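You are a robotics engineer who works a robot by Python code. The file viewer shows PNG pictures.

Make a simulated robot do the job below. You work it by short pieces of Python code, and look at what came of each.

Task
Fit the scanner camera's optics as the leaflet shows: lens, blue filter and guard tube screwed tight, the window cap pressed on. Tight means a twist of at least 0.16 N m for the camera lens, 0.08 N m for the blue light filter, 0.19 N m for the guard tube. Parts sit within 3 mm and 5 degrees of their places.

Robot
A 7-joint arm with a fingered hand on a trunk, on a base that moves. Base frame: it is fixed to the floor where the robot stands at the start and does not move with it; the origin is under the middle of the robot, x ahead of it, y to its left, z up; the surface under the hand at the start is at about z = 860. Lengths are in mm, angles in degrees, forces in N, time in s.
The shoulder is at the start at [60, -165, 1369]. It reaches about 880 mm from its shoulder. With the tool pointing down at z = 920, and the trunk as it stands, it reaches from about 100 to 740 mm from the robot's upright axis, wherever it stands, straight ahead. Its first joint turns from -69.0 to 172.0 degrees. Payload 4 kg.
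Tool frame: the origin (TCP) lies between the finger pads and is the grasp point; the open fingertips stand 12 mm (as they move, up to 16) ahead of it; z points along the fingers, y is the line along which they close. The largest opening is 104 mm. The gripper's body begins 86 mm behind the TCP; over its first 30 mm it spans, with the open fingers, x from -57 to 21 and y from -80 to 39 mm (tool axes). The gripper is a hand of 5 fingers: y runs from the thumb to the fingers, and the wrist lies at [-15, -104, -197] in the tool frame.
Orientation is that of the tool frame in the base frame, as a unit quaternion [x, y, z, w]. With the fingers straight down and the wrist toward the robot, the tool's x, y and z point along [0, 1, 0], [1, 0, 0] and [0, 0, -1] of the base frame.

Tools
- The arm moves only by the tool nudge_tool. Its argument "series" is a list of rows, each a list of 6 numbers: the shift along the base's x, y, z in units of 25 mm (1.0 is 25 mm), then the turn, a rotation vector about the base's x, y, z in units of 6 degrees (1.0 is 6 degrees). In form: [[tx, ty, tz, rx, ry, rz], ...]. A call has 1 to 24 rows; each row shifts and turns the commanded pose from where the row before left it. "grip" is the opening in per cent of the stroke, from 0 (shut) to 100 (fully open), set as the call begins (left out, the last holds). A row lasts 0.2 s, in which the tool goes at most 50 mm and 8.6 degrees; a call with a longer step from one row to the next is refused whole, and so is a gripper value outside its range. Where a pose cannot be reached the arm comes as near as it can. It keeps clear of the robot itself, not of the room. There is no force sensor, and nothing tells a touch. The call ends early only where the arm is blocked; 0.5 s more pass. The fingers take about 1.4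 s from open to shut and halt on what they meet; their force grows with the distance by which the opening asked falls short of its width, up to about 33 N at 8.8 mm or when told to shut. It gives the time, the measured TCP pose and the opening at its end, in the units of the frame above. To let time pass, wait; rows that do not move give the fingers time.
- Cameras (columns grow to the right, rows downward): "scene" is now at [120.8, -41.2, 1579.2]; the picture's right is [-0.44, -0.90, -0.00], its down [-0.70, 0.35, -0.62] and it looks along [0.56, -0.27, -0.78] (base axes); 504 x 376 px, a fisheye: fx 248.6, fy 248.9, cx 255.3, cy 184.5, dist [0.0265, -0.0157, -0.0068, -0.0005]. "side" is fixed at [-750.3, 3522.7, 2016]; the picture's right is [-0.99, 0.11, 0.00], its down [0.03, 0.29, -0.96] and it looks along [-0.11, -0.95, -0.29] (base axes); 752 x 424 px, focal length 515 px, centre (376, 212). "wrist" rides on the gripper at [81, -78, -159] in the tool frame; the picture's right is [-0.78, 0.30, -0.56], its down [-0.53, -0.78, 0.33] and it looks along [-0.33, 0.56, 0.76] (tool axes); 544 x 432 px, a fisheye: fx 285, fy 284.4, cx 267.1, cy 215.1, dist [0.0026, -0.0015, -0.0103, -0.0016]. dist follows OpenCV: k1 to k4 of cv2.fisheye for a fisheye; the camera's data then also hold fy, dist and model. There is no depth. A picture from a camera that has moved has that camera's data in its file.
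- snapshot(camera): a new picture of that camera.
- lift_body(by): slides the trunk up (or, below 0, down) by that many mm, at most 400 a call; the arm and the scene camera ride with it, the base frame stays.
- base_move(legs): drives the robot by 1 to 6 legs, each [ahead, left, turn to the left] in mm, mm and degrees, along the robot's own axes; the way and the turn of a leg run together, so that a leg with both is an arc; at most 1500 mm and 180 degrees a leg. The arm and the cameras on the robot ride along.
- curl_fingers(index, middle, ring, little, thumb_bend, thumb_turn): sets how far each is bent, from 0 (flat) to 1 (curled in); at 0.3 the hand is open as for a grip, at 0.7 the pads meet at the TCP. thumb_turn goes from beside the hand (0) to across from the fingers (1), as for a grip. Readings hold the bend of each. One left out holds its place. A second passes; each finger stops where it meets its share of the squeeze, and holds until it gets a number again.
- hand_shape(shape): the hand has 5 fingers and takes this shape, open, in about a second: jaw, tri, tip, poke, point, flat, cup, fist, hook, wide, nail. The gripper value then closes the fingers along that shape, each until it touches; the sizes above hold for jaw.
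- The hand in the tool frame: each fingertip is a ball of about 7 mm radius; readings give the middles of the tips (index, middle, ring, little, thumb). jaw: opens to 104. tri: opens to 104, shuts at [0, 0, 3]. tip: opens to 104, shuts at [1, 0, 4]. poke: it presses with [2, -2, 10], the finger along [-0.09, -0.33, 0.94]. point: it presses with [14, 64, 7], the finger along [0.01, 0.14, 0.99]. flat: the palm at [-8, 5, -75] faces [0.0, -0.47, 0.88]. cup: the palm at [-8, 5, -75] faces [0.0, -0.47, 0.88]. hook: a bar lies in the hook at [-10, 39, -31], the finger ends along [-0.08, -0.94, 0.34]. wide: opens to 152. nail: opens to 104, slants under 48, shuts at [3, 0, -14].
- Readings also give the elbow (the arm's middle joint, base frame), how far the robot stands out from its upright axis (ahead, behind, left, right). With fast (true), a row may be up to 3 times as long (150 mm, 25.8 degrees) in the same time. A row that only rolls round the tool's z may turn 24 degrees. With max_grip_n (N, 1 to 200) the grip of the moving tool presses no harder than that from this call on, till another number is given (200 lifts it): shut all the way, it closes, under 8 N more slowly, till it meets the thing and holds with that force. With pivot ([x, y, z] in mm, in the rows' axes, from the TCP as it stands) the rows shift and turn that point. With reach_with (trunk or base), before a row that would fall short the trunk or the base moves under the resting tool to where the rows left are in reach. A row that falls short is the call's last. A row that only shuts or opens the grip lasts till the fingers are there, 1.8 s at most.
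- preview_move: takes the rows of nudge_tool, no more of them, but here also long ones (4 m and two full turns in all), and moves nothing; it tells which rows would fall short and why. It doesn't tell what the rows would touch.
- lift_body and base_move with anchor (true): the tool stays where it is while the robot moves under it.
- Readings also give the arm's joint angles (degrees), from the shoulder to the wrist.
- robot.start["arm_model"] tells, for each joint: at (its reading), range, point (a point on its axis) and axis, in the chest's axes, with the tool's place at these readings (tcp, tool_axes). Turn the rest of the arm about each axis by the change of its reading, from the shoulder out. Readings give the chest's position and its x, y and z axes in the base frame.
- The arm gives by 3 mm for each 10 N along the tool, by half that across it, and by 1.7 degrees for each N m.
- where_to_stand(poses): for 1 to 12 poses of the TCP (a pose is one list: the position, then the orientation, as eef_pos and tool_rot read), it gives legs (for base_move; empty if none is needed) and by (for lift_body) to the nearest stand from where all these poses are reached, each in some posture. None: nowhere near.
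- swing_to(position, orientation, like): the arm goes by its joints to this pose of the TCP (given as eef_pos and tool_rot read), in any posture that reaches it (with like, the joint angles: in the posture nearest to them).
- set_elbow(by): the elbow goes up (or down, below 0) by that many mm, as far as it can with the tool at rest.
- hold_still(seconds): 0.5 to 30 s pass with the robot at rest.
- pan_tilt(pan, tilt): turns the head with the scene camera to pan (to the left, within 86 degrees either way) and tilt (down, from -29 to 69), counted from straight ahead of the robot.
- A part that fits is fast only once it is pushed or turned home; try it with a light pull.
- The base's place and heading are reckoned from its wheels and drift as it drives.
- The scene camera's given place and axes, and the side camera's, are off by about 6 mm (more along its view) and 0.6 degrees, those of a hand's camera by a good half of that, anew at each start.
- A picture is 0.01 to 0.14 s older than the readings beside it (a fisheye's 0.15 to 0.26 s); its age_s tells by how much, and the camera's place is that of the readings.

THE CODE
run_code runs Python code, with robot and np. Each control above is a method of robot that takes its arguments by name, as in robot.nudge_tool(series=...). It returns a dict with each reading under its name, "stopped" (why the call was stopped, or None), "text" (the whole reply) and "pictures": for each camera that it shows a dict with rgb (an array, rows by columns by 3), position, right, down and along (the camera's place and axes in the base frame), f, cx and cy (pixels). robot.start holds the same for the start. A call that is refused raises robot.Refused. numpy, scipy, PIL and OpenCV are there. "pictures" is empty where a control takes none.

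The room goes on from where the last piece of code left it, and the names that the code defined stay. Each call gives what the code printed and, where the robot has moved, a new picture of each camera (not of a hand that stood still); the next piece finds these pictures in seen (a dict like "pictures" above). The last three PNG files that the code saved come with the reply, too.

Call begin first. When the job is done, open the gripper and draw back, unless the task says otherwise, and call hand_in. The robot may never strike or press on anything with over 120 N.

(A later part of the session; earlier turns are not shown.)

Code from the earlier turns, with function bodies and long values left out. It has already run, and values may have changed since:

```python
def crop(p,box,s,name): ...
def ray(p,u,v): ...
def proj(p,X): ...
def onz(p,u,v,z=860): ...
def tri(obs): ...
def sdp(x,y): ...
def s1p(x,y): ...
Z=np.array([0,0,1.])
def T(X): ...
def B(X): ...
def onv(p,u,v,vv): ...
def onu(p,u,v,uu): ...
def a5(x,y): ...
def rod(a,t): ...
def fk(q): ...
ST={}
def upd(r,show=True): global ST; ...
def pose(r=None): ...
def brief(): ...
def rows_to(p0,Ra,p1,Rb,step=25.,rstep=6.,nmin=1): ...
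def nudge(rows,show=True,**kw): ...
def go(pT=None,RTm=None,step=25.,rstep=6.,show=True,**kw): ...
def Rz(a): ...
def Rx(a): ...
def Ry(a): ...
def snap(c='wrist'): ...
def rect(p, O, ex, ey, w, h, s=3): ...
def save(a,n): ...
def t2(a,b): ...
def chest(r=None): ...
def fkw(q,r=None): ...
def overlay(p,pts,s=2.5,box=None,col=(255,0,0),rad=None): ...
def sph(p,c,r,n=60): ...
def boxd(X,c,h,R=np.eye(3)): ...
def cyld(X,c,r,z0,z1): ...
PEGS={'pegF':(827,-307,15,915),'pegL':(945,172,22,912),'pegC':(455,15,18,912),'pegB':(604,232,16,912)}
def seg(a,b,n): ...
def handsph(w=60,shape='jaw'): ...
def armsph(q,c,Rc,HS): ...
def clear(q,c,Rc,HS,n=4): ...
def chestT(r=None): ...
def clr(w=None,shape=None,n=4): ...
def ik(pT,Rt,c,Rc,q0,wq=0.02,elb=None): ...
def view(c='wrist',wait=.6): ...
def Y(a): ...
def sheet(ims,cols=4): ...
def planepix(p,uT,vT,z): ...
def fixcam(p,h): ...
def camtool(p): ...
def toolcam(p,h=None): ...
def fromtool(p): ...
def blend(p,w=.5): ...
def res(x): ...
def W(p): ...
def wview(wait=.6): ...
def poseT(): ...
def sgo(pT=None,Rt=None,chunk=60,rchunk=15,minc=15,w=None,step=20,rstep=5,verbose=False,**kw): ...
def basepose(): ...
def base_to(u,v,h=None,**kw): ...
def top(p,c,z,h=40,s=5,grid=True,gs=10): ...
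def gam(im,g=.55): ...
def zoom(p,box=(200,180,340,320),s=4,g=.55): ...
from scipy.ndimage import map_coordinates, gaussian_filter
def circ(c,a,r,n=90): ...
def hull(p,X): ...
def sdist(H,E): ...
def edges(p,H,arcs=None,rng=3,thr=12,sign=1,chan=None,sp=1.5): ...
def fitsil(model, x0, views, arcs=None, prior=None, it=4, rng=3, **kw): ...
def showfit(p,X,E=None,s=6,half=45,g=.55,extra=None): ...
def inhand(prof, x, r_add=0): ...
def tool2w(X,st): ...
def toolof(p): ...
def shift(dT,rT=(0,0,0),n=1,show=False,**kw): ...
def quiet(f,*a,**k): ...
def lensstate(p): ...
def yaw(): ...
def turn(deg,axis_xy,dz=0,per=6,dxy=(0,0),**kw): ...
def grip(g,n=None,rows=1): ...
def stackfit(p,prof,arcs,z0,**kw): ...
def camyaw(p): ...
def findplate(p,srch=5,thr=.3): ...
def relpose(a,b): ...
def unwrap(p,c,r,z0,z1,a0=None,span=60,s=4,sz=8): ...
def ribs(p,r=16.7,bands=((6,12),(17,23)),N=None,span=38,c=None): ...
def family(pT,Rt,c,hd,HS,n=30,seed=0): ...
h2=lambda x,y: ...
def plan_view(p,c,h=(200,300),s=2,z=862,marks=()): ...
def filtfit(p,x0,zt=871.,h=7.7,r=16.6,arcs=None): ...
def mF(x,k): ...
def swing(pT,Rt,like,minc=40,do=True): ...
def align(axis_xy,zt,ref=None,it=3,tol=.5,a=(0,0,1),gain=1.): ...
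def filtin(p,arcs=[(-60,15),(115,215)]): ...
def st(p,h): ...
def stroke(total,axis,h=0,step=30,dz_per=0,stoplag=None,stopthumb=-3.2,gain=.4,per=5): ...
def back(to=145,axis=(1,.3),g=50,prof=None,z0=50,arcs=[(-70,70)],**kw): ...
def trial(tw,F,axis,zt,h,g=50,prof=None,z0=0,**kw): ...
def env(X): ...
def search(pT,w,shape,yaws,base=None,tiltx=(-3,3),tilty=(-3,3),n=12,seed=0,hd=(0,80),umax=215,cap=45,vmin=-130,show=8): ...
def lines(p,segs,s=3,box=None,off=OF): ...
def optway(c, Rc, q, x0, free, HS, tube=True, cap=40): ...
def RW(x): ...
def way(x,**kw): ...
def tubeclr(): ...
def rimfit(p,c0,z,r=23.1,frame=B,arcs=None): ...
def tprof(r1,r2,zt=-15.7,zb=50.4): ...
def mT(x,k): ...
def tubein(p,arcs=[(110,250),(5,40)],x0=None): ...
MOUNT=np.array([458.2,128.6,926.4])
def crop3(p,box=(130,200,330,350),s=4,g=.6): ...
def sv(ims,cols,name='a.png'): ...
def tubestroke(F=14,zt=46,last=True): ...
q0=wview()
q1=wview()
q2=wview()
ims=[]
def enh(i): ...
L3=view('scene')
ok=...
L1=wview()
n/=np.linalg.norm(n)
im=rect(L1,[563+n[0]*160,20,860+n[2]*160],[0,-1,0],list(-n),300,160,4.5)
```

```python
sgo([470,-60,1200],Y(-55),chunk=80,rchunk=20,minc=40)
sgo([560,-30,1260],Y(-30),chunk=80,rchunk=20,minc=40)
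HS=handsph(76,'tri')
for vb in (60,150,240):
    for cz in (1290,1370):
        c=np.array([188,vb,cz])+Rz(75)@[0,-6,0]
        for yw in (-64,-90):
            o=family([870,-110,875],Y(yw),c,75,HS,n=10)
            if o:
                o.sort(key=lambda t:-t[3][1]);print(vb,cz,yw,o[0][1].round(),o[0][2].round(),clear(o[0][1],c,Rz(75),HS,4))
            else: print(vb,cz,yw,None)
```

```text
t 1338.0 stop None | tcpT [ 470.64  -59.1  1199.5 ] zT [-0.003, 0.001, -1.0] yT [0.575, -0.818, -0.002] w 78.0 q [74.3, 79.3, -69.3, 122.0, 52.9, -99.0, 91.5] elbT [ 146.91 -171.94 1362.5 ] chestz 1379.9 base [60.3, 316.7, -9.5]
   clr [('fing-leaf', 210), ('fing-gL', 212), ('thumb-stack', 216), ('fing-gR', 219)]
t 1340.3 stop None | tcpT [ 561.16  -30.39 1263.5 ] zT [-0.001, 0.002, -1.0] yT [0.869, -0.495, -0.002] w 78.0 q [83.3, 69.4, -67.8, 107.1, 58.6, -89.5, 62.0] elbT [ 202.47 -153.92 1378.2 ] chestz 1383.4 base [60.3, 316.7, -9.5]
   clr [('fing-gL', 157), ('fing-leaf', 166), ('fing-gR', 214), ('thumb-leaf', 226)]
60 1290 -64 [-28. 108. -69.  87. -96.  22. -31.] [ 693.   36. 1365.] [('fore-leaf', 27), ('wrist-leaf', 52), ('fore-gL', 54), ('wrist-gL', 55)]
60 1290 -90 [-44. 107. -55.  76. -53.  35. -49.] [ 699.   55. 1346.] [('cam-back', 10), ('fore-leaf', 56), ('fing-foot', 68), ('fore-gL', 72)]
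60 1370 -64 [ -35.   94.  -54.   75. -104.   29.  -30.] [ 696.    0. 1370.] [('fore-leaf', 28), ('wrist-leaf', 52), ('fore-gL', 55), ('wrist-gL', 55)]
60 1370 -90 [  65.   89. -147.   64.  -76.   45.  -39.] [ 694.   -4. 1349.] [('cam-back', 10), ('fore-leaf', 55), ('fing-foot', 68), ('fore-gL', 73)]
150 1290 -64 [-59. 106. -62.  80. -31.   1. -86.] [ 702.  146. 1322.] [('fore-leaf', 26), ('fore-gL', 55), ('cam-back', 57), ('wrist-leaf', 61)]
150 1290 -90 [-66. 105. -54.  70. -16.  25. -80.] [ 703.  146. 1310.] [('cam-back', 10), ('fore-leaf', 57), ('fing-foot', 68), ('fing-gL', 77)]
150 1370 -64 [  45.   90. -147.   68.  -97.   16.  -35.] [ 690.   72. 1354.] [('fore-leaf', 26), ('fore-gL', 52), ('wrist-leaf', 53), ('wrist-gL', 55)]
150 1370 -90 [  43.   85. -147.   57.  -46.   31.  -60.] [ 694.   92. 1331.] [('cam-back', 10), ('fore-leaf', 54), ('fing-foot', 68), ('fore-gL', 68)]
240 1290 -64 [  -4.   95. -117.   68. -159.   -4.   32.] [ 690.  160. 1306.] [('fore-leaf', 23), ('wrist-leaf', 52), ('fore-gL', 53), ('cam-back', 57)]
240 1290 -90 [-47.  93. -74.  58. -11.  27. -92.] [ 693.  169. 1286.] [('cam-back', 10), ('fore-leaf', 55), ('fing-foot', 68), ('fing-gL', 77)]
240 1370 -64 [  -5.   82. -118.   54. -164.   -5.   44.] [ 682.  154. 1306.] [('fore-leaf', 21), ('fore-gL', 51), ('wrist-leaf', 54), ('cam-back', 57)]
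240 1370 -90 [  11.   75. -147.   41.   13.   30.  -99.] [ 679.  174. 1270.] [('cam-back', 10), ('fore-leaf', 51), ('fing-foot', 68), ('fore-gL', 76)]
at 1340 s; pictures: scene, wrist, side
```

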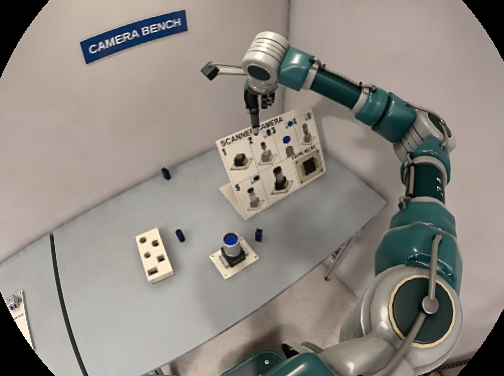

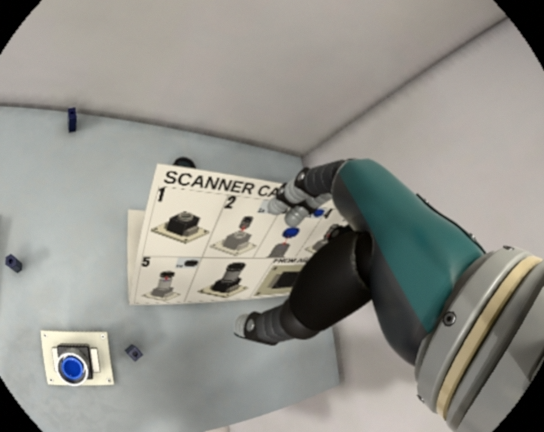

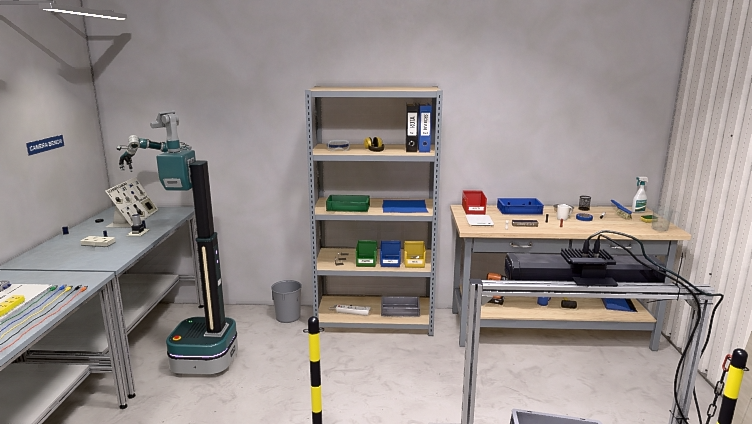

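```python
upd(robot.base_move(legs=[[0,0,float(75-basepose()[2])]]));print(basepose())
base_to(120,70)
upd(robot.pan_tilt(pan=-80,tilt=45))
print(poseT()[0],yaw(),clr())
sgo([660,260,1250],Y(10),chunk=100,rchunk=20)
pa=wview()
MK=[(755,13,863),(755,-409,863),(563,-409,861),(563,13,861),(871,-112,868),(826,-305,912),(715,15,1120),(715,-409,1120),(983,100,860),(983,-300,860),(983,400,860),(945,172,912),(604,232,912),(455,15,912)]
save(plan_view(pa,(700,100),(320,400),1.7,marks=MK),'a.png')
print(MOUNT)
```

```text
t 1343.8 stop None | tcpT [ 485.88  772.22 1263.6 ] zT [0.0, 0.0, -1.0] yT [0.692, 0.721, 0.0] w 78.0 q [83.3, 69.4, -67.8, 107.0, 58.6, -89.5, 62.0] elbT [ 521.63  394.36 1378.  ] chestz 1383.1 base [61.7, 315.8, 66.6]
[ 11.54 321.56  75.6 ]
t 1346.2 stop None | tcpT [ 597.11  514.85 1263.9 ] zT [-0.002, 0.001, -1.0] yT [0.696, 0.718, -0.001] w 78.0 q [83.3, 69.4, -67.8, 107.0, 58.6, -89.4, 62.1] elbT [ 629.73  135.68 1374.3 ] chestz 1383.4 base [126.7, 53.2, 66.0]
   baseT [116.82  72.37  75.  ]
t 1347.7 stop None | tcpT [ 597.74  514.74 1263.5 ] zT [0.0, 0.0, -1.0] yT [0.696, 0.718, 0.0] w 78.0 q [83.3, 69.4, -67.8, 107.0, 58.6, -89.5, 62.0] elbT [ 629.73  135.68 1374.3 ] chestz 1383.3 base [126.8, 52.9, 66.0]
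[ 597.74  514.74 1263.5 ] 45.86989764584403 [('elbow-gL', 220), ('upper-gL', 223), ('elbow-leaf', 231), ('upper-leaf', 234)]
t 1352.2 stop None | tcpT [ 661.84  260.24 1251.2 ] zT [0.004, 0.002, -1.0] yT [0.985, 0.173, 0.004] w 78.0 q [80.8, 108.9, -66.9, 131.3, 64.1, -96.4, 83.9] elbT [ 589.23  -85.48 1395.1 ] chestz 1374.2 base [126.8, 52.9, 66.0]
   clr [('elbow-leaf', 241), ('upper-gL', 241), ('upper-gR', 241), ('elbow-gL', 242)]
[458.2 128.6 926.4]
at 1353 s; pictures: scene, wrist, side, a.png
```

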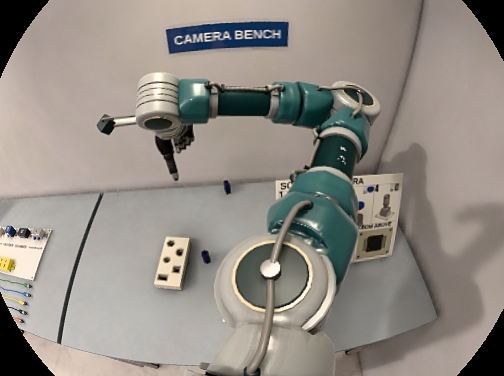

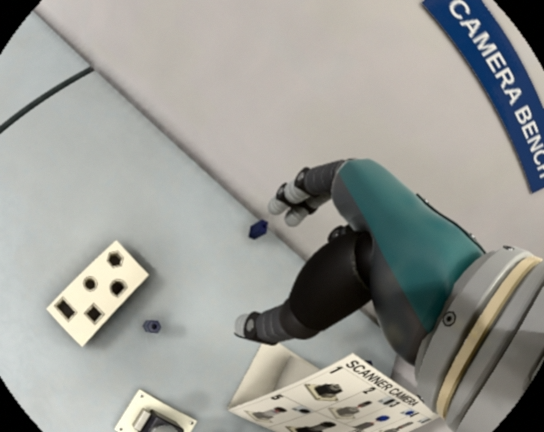

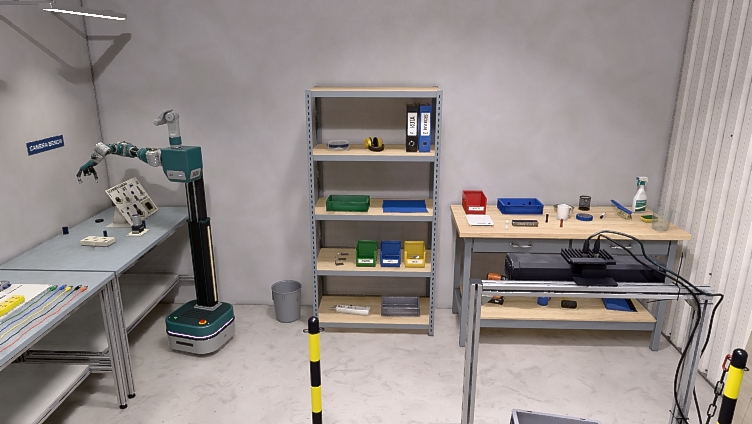

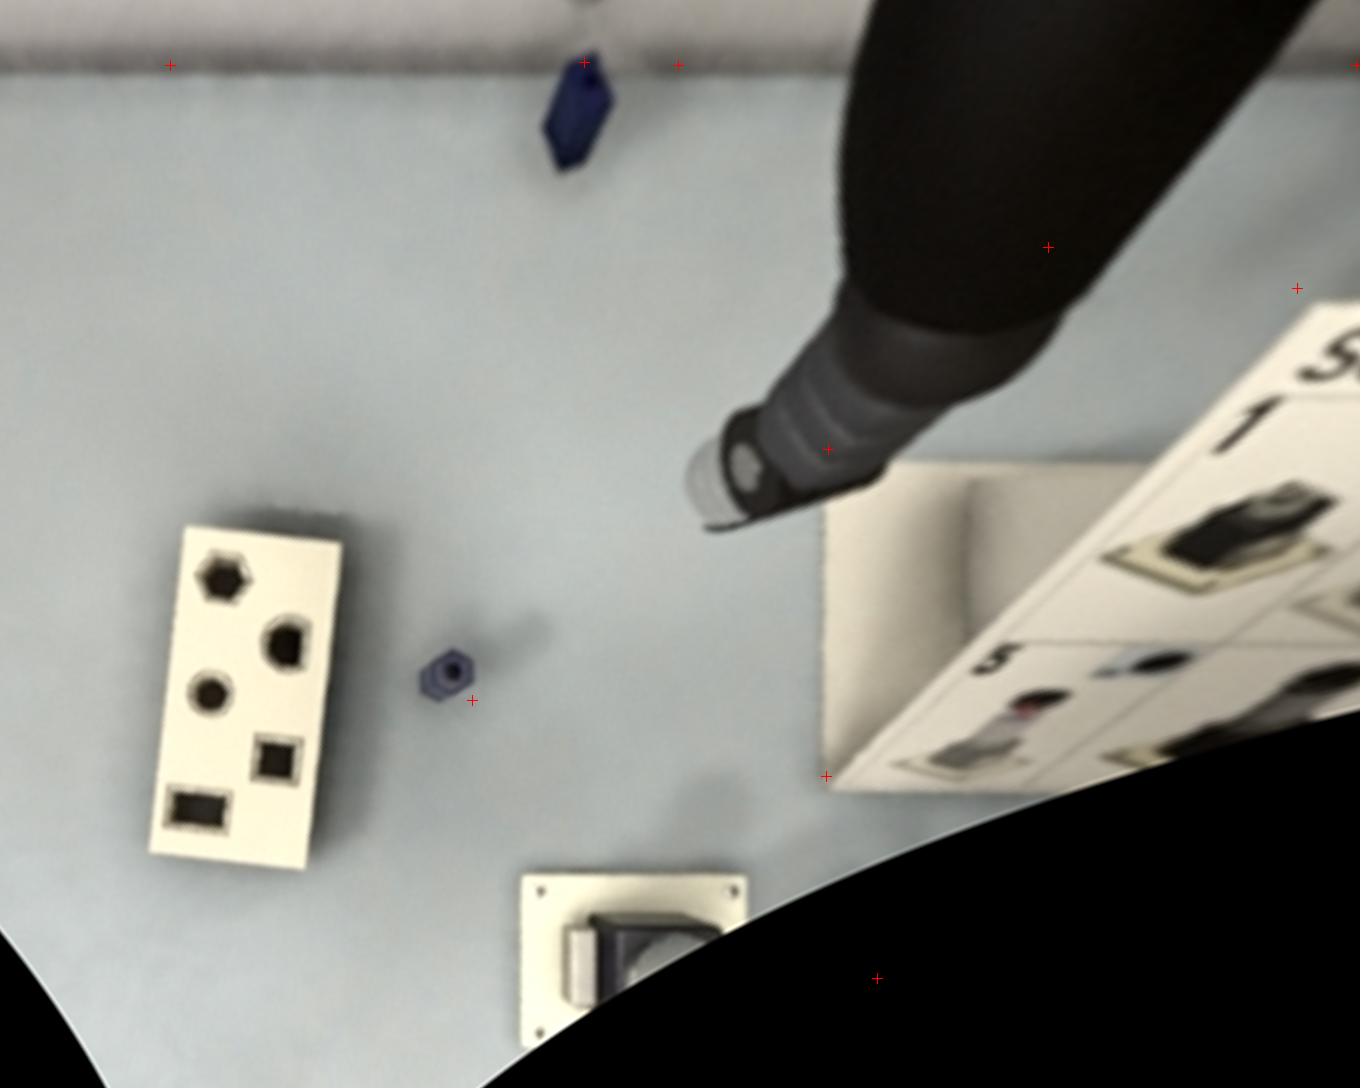

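```python
OFF=np.array([-7.,0,0])
base_to(180,70)
ok=sgo([800,60,1240],Y(-35),chunk=70,rchunk=12,minc=25)
if ok: ok=sgo([855,-105,1200],Y(-72),chunk=60,rchunk=10,minc=25)
CV=[wview()]
save(plan_view(CV[0],(800,-50),(220,300),2.2,marks=MK),'a.png')
```

```text
t 1354.5 stop None | tcpT [ 725.88  259.24 1250.8 ] zT [0.004, -0.001, -1.0] yT [0.984, 0.176, 0.004] w 78.0 q [80.8, 108.8, -66.7, 131.4, 64.2, -96.7, 84.0] elbT [ 650.81  -86.25 1394.2 ] chestz 1372.9 base [191.9, 36.4, 66.1]
   baseT [183.84  65.97  75.1 ]
t 1359.8 stop None | tcpT [ 799.36   60.59 1239.5 ] zT [-0.003, 0.001, -1.0] yT [0.819, -0.573, -0.003] w 78.0 q [80.8, 130.3, -74.0, 122.8, 63.2, -101.7, 98.6] elbT [ 569.6  -180.82 1410.6 ] chestz 1372.0 base [192.1, 36.4, 66.1]
   clr [('fing-back', 120), ('palm-back', 127), ('thumb-leaf', 137), ('thumb-gL', 146)]
t 1365.2 stop None | tcpT [ 856.46 -102.99 1200.3 ] zT [-0.007, 0.004, -1.0] yT [0.304, -0.953, -0.006] w 78.0 q [80.7, 134.5, -84.3, 99.0, 61.7, -101.6, 109.1] elbT [ 547.68 -195.84 1408.3 ] chestz 1370.3 base [192.1, 36.4, 66.1]
   clr [('cam-back', 47), ('fing-back', 89), ('palm-back', 89), ('thumb-leaf', 142)]
at 1366 s; pictures: scene, wrist, side, a.png
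```

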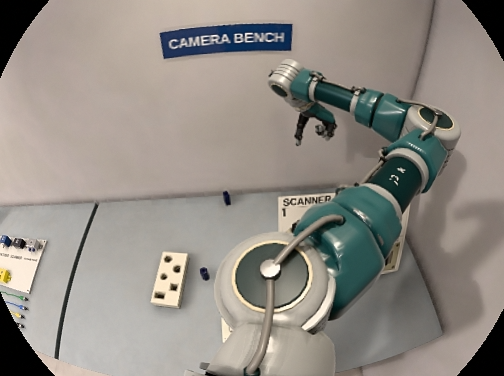

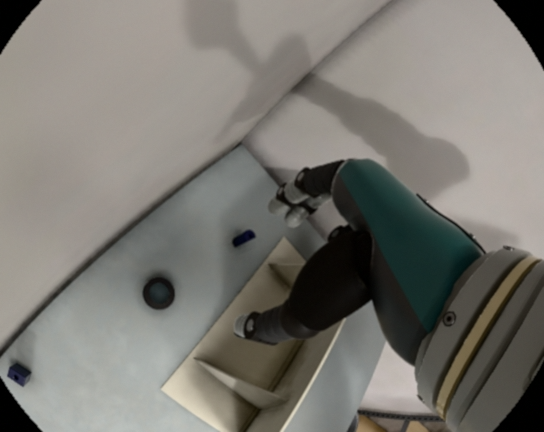

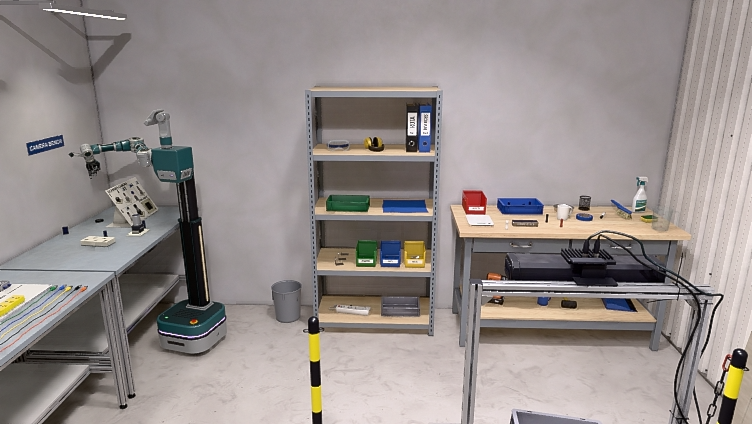

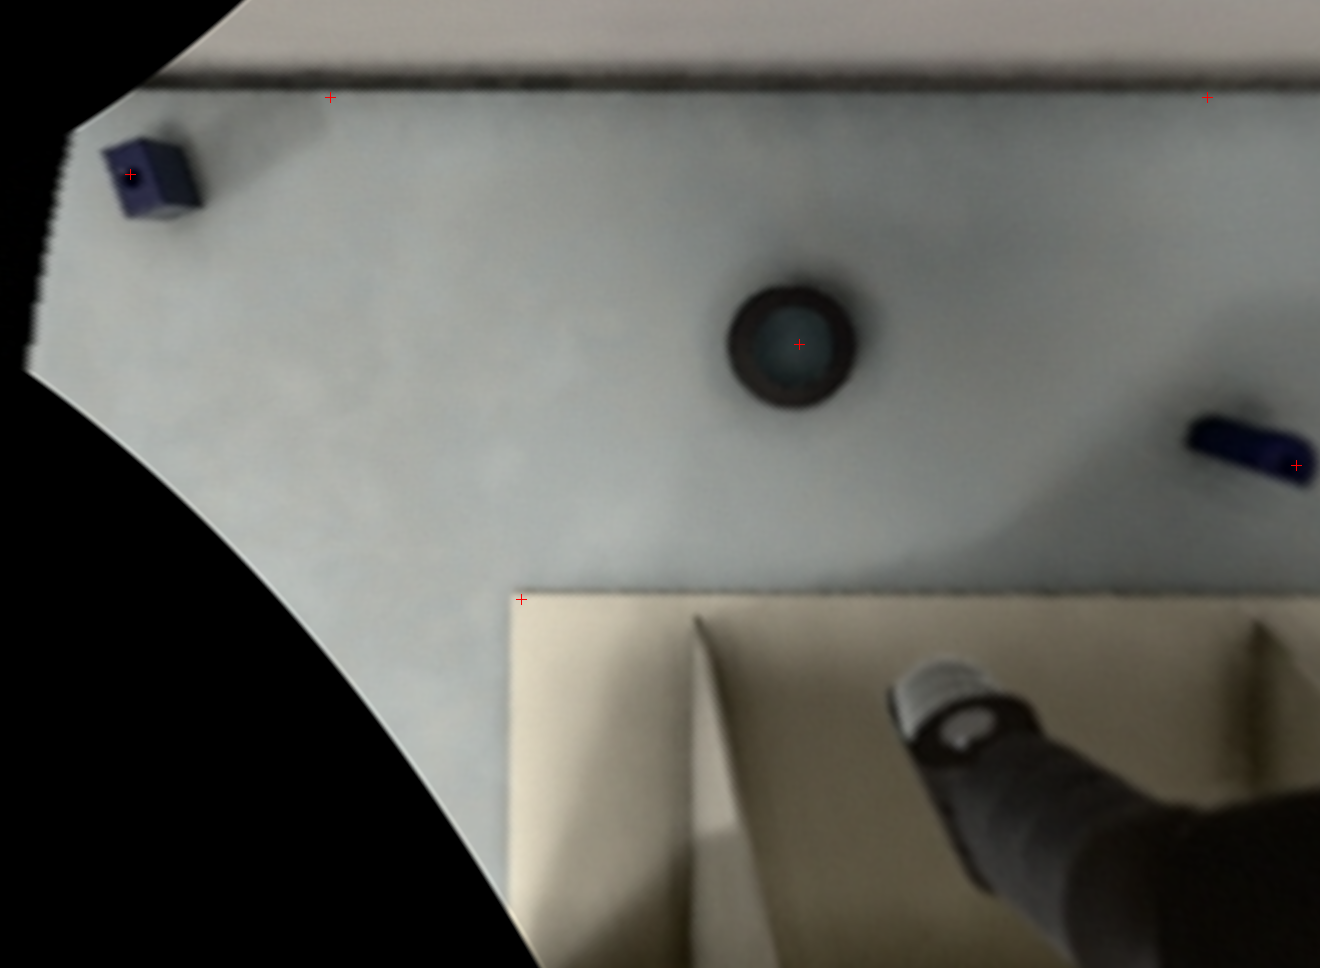

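```python
OFF=np.array([-5.,2.5,0])
upd(robot.set_elbow(by=40));print(clr())
ok=sgo([862,-108,1080],Y(-73),chunk=40,verbose=True,minc=25)
CV.append(wview())
if ok: ok=sgo([863,-108,1010],Y(-73),chunk=35,verbose=True,minc=25)
CV.append(wview())
sv([gam(top(p,(863,-109),870,40,6,grid=False),.5) for p in CV],3)
```

```text
t 1366.6 stop None | tcpT [ 856.18 -102.53 1200.4 ] zT [-0.007, 0.003, -1.0] yT [0.304, -0.953, -0.004] w 78.0 q [71.4, 135.1, -84.0, 99.0, 67.6, -95.2, 112.4] elbT [ 546.91 -189.07 1447.4 ] chestz 1371.8 base [192.1, 36.4, 66.1]
[('cam-back', 49), ('fing-back', 91), ('palm-back', 91), ('thumb-leaf', 141)]
   [ 856.35 -104.22 1170.6 ] [72.8, 134.3, -88.9, 99.2, 66.2, -92.0, 114.7] [('cam-back', 49), ('fing-back', 91)]
   [ 860.64 -104.45 1140.7 ] [73.8, 132.7, -94.0, 98.3, 64.5, -88.9, 117.7] [('cam-back', 45), ('fing-back', 87)]
   [ 859.33 -107.7  1109.8 ] [75.2, 131.6, -99.2, 97.3, 63.4, -85.0, 119.6] [('cam-back', 46), ('fing-back', 89)]
   [ 862.91 -106.02 1077.5 ] [76.4, 128.9, -104.4, 95.3, 62.2, -81.9, 122.2] [('cam-back', 43), ('fing-back', 85)]
t 1370.0 stop None | tcpT [ 862.91 -106.02 1077.5 ] zT [-0.001, -0.002, -1.0] yT [0.297, -0.955, 0.002] w 78.0 q [76.4, 128.9, -104.4, 95.3, 62.2, -81.9, 122.2] elbT [ 576.89 -173.79 1414.8 ] chestz 1371.8 base [192.1, 36.4, 66.1]
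   clr [('cam-back', 43), ('fing-back', 85), ('palm-back', 85), ('fing-leaf', 102)]
   [ 863.65 -109.44 1043.4 ] [78.0, 126.5, -110.8, 92.9, 61.2, -77.5, 124.8] [('cam-back', 42), ('fing-back', 84)]
   [ 860.74 -107.68 1009.9 ] [79.8, 123.6, -117.1, 90.7, 60.7, -73.9, 128.4] [('cam-back', 44), ('flange-leaf', 80)]
t 1373.1 stop None | tcpT [ 860.74 -107.68 1009.9 ] zT [-0.002, -0.002, -1.0] yT [0.289, -0.957, 0.002] w 78.0 q [79.8, 123.6, -117.1, 90.7, 60.7, -73.9, 128.4] elbT [ 595.04 -159.88 1394.2 ] chestz 1372.1 base [192.1, 36.4, 66.1]
   clr [('cam-back', 44), ('flange-leaf', 80), ('wrist-leaf', 81), ('palm-leaf', 85)]
at 1374 s; pictures: scene, wrist, side, a.png
```

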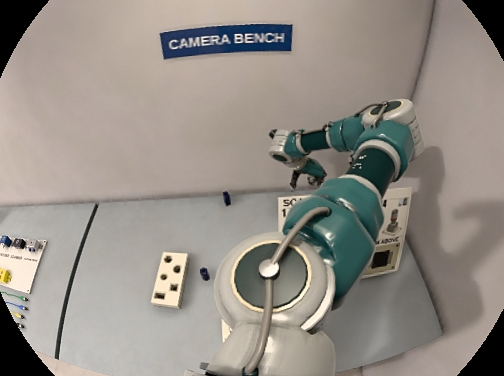

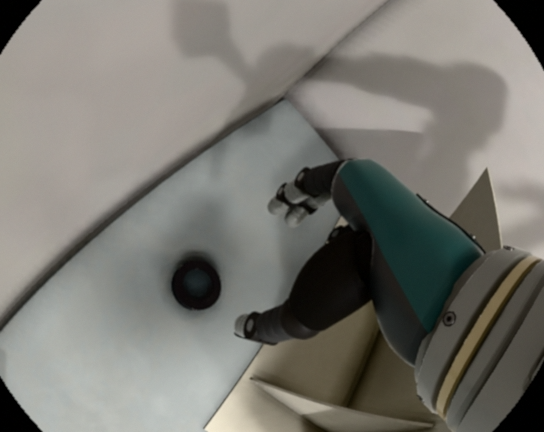

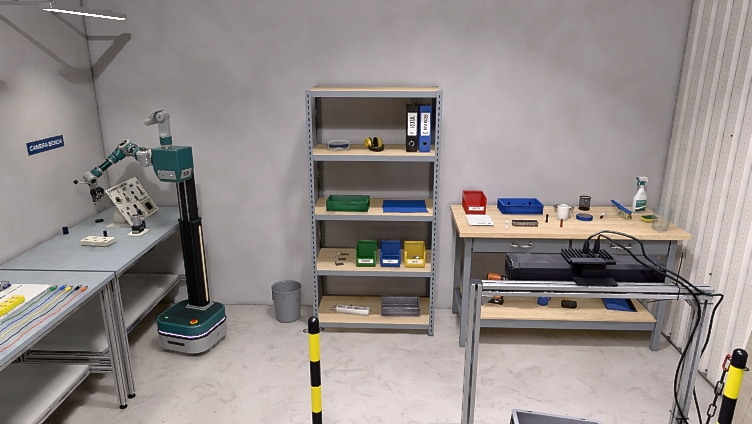

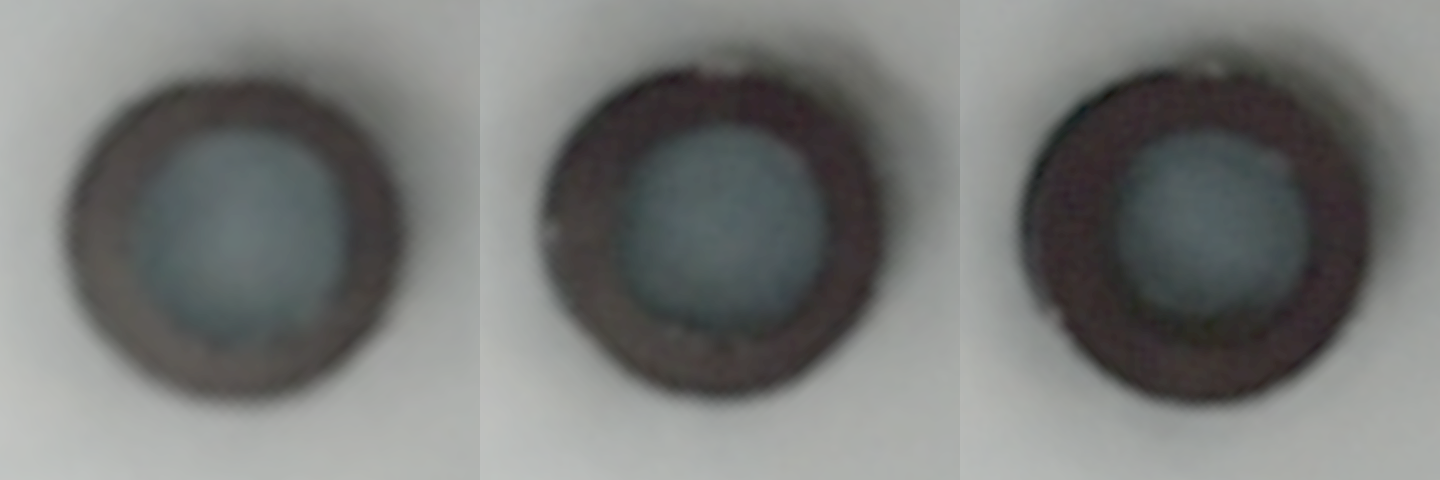

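```python
upd(robot.set_elbow(by=30));print(clr(n=6))
ok=sgo([863,-108,965],Y(-73),chunk=25,verbose=True,minc=25)
CV.append(wview())
c,Rc=chestT();q=np.array(ST['joint angles']);c=c+poseT()[0]-(c+Rc@fk(q)[0])
print('at grasp',clear(q,c-[0,0,poseT()[0][2]-872],Rc,handsph(76,'tri'),8))
print(ST['trunk travel left (down, up)'])
save(zoom(CV[-1],(160,230,260,330),9,.4),'a.png')
```

```text
t 1374.6 stop None | tcpT [ 860.54 -107.71 1011.2 ] zT [-0.002, -0.002, -1.0] yT [0.289, -0.957, 0.002] w 78.0 q [68.8, 121.1, -114.1, 91.0, 66.0, -68.1, 131.4] elbT [ 607.26 -140.53 1419.8 ] chestz 1369.7 base [192.1, 36.4, 66.1]
[('cam-back', 44), ('flange-leaf', 80), ('wrist-leaf', 81), ('palm-leaf', 85), ('fing-back', 88), ('palm-back', 88)]
   [ 861.58 -107.85  984.6 ] [69.6, 117.8, -119.4, 88.5, 65.7, -64.0, 134.4] [('cam-back', 44), ('wrist-leaf', 64)]
   [ 863.36 -107.57  966.2 ] [70.8, 114.9, -123.5, 85.6, 66.9, -61.4, 135.1] [('cam-back', 41), ('wrist-leaf', 59)]
t 1376.1 stop None | tcpT [ 863.36 -107.57  966.2 ] zT [-0.002, 0.002, -1.0] yT [0.289, -0.957, -0.002] w 78.0 q [70.8, 114.9, -123.5, 85.6, 66.9, -61.4, 135.1] elbT [ 630.43 -118.03 1405.8 ] chestz 1372.3 base [192.1, 36.4, 66.1]
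   clr [('cam-back', 41), ('wrist-leaf', 59), ('fore-leaf', 66), ('flange-leaf', 76)]
at grasp [('fore-leaf', 12), ('fore-gL', 34), ('cam-back', 41), ('elbow-leaf', 63), ('wrist-leaf', 67), ('wrist-gL', 68), ('fing-foot', 75), ('flange-gL', 83)]
[-871.0, 39.0]
at 1377 s; pictures: scene, wrist, side, a.png
```

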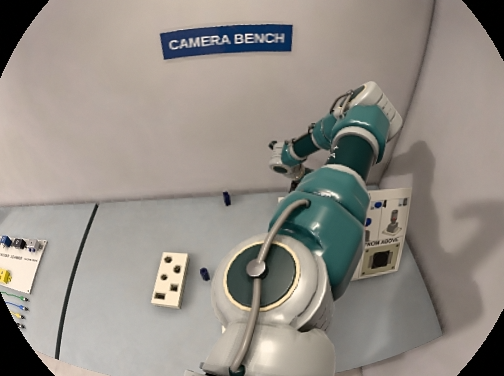

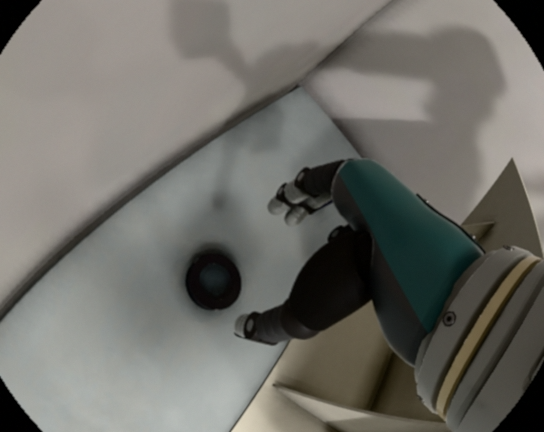

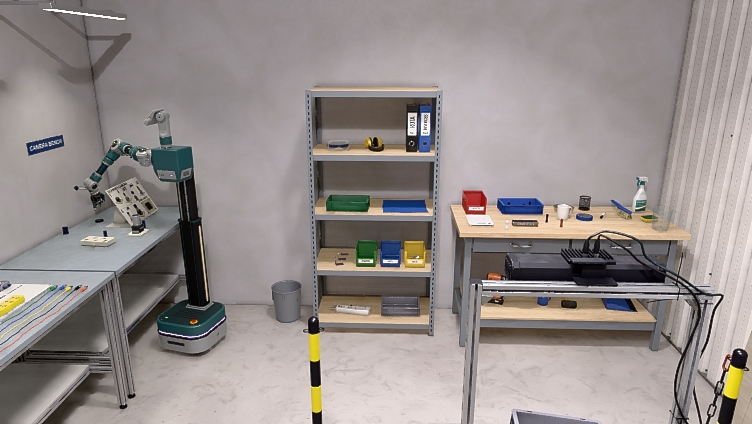

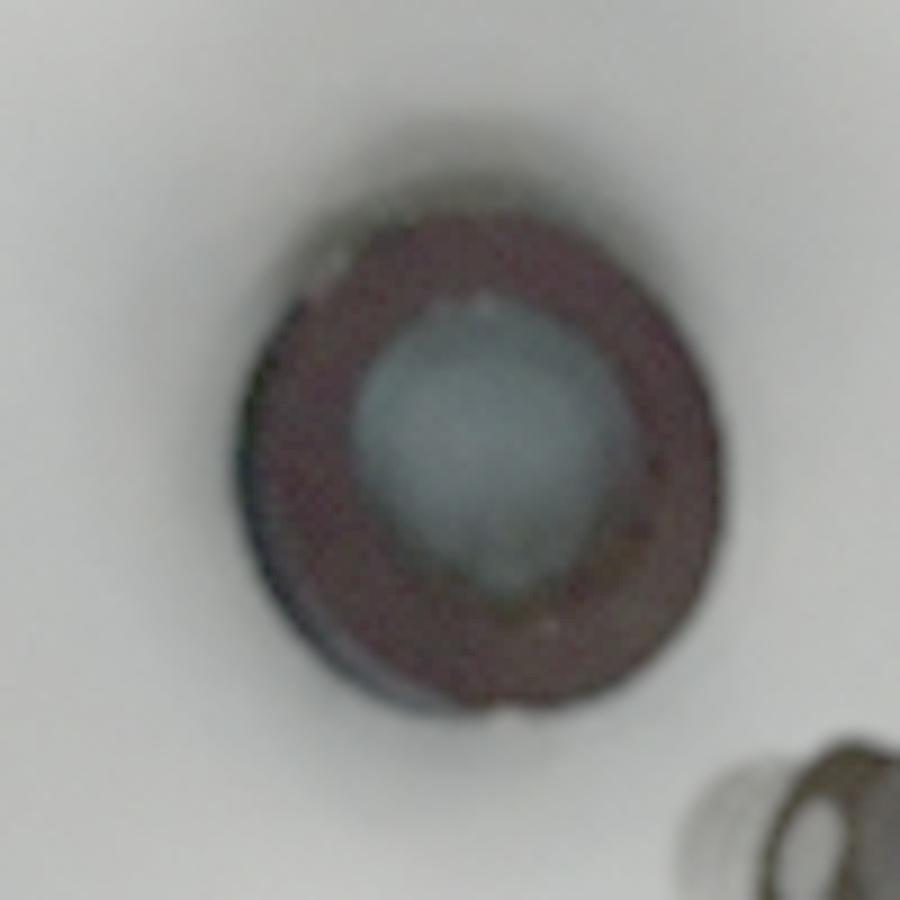

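```python
def atgrasp(z=872):
    c,Rc=chestT();q=np.array(ST['joint angles']);c=c+poseT()[0]-(c+Rc@fk(q)[0])
    print('at grasp',clear(q,c-[0,0,poseT()[0][2]-z],Rc,handsph(76,'tri'),4))
upd(robot.set_elbow(by=30));atgrasp()
ok=sgo([863,-108,930],Y(-74),chunk=18,verbose=True,minc=25)
upd(robot.set_elbow(by=25));atgrasp()
CV.append(wview())
def mC(x,k):
    c=x[:2]+x[5+2*k:7+2*k]
    return B(np.vstack([circ([*c,x[2]],Z,x[3]),circ([*c,x[4]],Z,x[3])]))
vs=CV[1:]
x,Es=fitsil(mC,[863,-108,872,27,861]+[0,0]*len(vs),vs,prior=[5,5,5,3,1]+[.25,.25]*len(vs),thr=8)
sv([showfit(p,mC(x,k),E,6,42,.45) for k,(p,E) in enumerate(zip(vs,Es))],2)
```

```text
t 1377.8 stop None | tcpT [ 864.25 -107.42  965.2 ] zT [-0.002, -0.0, -1.0] yT [0.289, -0.957, -0.0] w 78.0 q [53.0, 110.2, -116.8, 85.1, 73.8, -52.8, 138.9] elbT [ 651.08  -82.87 1430.1 ] chestz 1376.3 base [192.1, 36.4, 66.1]
at grasp [('fore-leaf', 23), ('cam-back', 40), ('fore-gL', 45), ('wrist-leaf', 67)]
   [ 862.29 -109.15  946.9 ] [53.0, 107.5, -119.9, 83.5, 74.2, -50.3, 140.8] [('cam-back', 42), ('wrist-leaf', 52)]
   [ 864.38 -107.    930.6 ] [53.1, 104.2, -122.7, 80.5, 76.5, -48.1, 141.9] [('cam-back', 38), ('wrist-leaf', 53)]
t 1379.2 stop None | tcpT [ 864.38 -107.    930.6 ] zT [-0.004, 0.001, -1.0] yT [0.274, -0.962, -0.002] w 78.0 q [53.1, 104.2, -122.7, 80.5, 76.5, -48.1, 141.9] elbT [ 662.6   -60.39 1407.2 ] chestz 1376.3 base [192.1, 36.4, 66.1]
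   clr [('cam-back', 38), ('wrist-leaf', 53), ('fore-leaf', 55), ('fore-gL', 75)]
t 1380.5 stop None | tcpT [ 864.62 -107.26  930.4 ] zT [-0.006, -0.001, -1.0] yT [0.274, -0.962, -0.0] w 78.0 q [20.5, 101.6, -100.3, 80.7, 84.3, -40.3, 143.6] elbT [ 677.62  -23.49 1417.5 ] chestz 1374.4 base [192.1, 36.4, 66.1]
at grasp [('fore-leaf', 36), ('cam-back', 38), ('fore-gL', 57), ('wrist-leaf', 69)]
fit [ 863.34 -108.16  873.4    27.75  861.07    0.64   -0.05    0.08   -0.3    -0.13    0.05   -0.13    0.23] n [73, 83, 92, 103] med|r| 0.1
at 1381 s; pictures: scene, wrist, side, a.png
```

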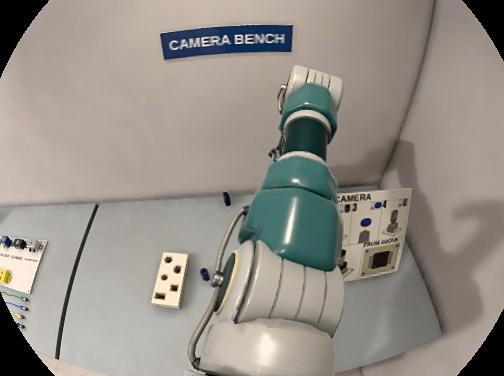

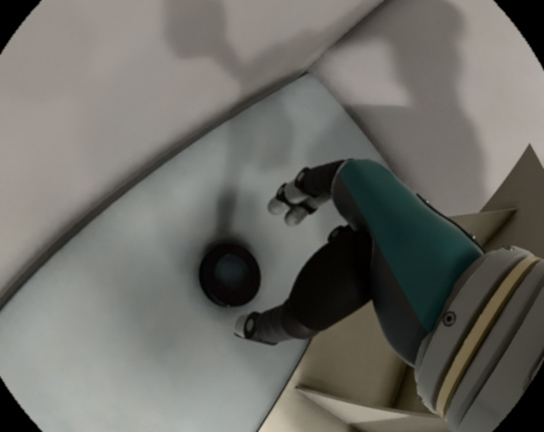

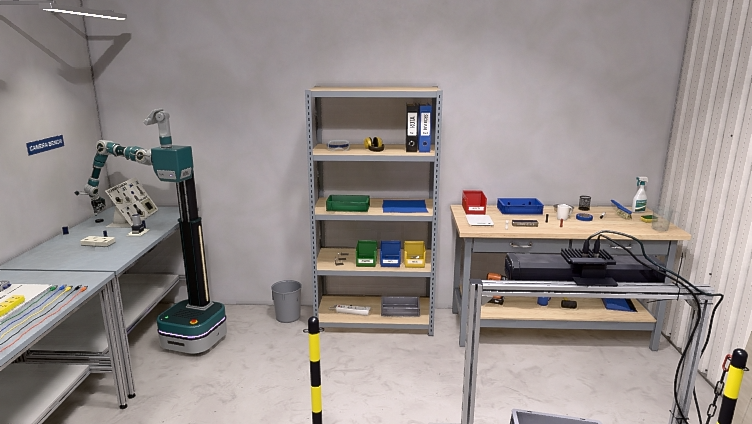

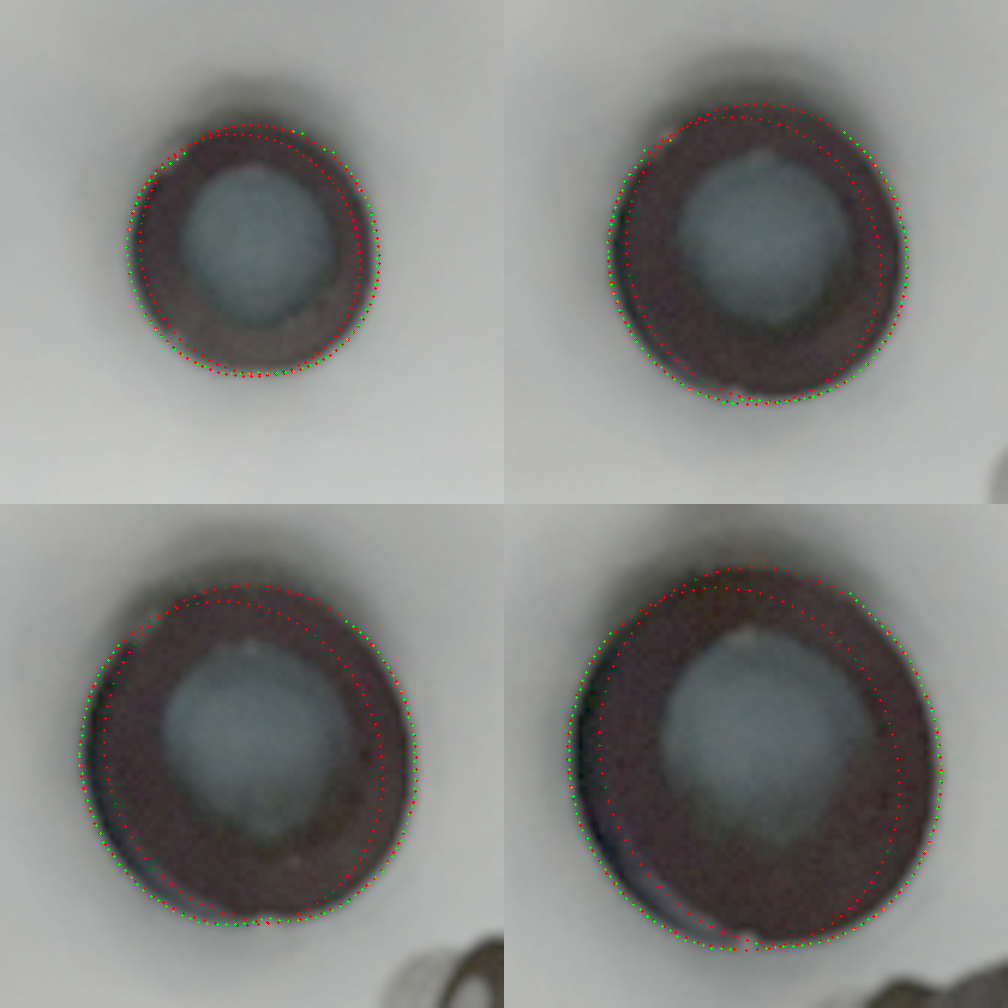

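```python
def capfit(p,x0,zt=873.2,h=12.2,r=27.7,arcs=None):
    mm=lambda x,k:B(np.vstack([circ([x[0],x[1],zt+x[2]],Z,r),circ([x[0],x[1],zt+x[2]-h],Z,r)]))
    x,E=quiet(fitsil,mm,[x0[0],x0[1],0],[p],arcs=arcs,prior=[9,9,.01],thr=8,rng=4);tp,tR=toolof(p)
    print('  cap',x[:2],'in tool',tR.T@(np.array([x[0],x[1],zt])-tp),'n',len(E[0]),'tcp',tp)
    return x,showfit(p,mm(x,0),E[0],4.5,52,.45)
ims=[]
upd(robot.lift_body(by=-30),False);p=wview();xc,im=capfit(p,(863.3,-108));ims.append(im)
tp,tR=toolof(p);d=np.r_[xc[:2],0]-(tp+tR@[0.2,-2,0]);d[2]=0
tilt=np.degrees(np.cross(tR[:,2],[0,0,-1.]));print(d,tilt);shift(d,tilt)
upd(robot.lift_body(by=-14),False);p=wview();xc,im=capfit(p,xc);ims.append(im);print(clr(),poseT()[0])
upd(robot.lift_body(by=-8),False);p=wview();xc,im=capfit(p,xc);ims.append(im);print(clr(),poseT()[0])
sv(ims,3)
```

```text
cap [ 863.64 -108.69] in tool [-0.76  1.5  27.07] n 116 tcp [ 864.08 -107.05  900.27]
[-0.09 -3.61  0.  ] [-0.04 -0.28 -0.  ]
  cap [ 862.42 -108.04] in tool [-0.69 -1.85 14.1 ] n 119 tcp [ 863.55 -109.67  887.3 ]
[('fore-leaf', 40), ('cam-back', 40), ('wrist-leaf', 60), ('fore-gL', 62)] [ 863.66 -110.15  887.1 ]
  cap [ 864.13 -108.73] in tool [-0.54 -1.54  6.38] n 96 tcp [ 865.05 -110.07  879.58]
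[('cam-back', 37), ('fore-leaf', 38), ('fore-gL', 62), ('wrist-leaf', 65)] [ 866.25 -109.84  879.4 ]
at 1386 s; pictures: scene, wrist, side, a.png
```

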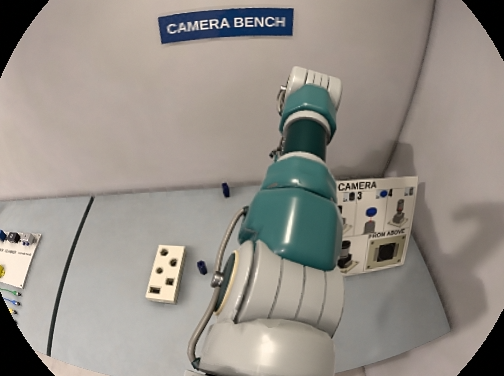

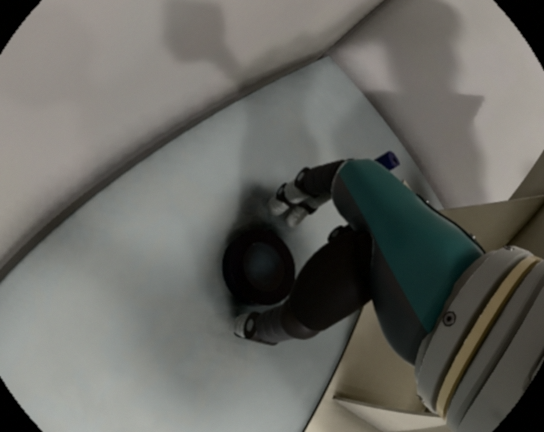

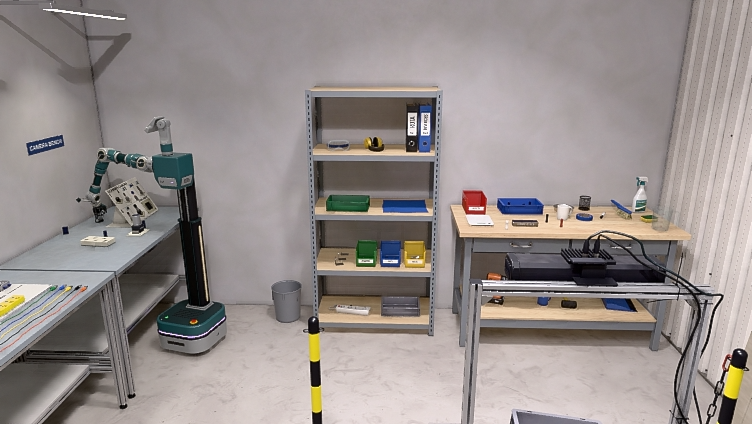

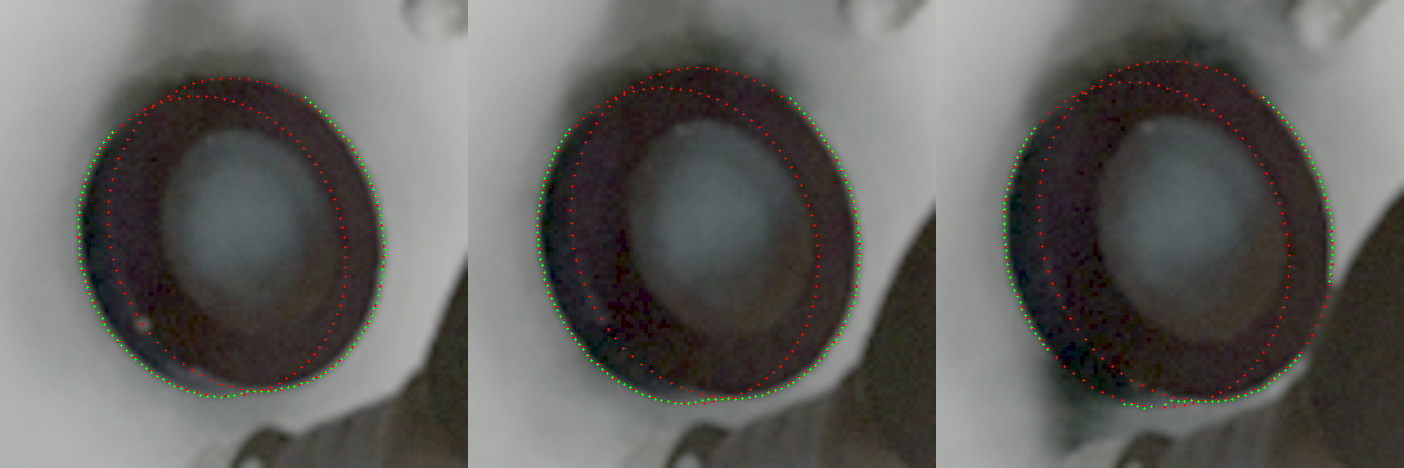

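```python
ims=[]
tp,tR=toolof(p);d=np.r_[xc[:2],0]-(tp+tR@[0.2,-2,0]);d[2]=0
shift(d*.7+[0,0,-3]);p=wview(.5);xc,im=capfit(p,xc);ims.append(im);print(poseT()[0])
for i in range(4):
    z=poseT()[0][2]
    if z<872.9: break
    shift([0,0,-min(2,z-872.3)]);p=wview(.5);xc,im=capfit(p,xc);ims.append(im);print(poseT()[0],np.array(ST['fingertips'])[[0,1,4]].ravel())
sv(ims,3);print(clr())
```

```text
cap [ 862.63 -108.95] in tool [ 0.12 -1.47  3.87] n 95 tcp [ 862.9  -110.41  877.07]
[ 863.82 -111.14  877.2 ]
  cap [ 863.97 -108.89] in tool [ 0.58 -2.    1.04] n 87 tcp [ 863.95 -110.97  874.23]
[ 864.53 -111.13  874.4 ] [  7.6  46.    3.5  -8.8  46.    3.8  -0.2 -46.8   3.4]
  cap [ 862.69 -108.26] in tool [ 0.1  -1.62 -1.27] n 82 tcp [ 863.05 -109.85  871.93]
[ 863.16 -109.52  872.3 ] [  7.6  46.    3.5  -8.8  46.    3.8  -0.2 -46.8   3.4]
[('fore-leaf', 34), ('cam-back', 40), ('fore-gL', 58), ('wrist-leaf', 66)]
at 1389 s; pictures: scene, wrist, side, a.png
```

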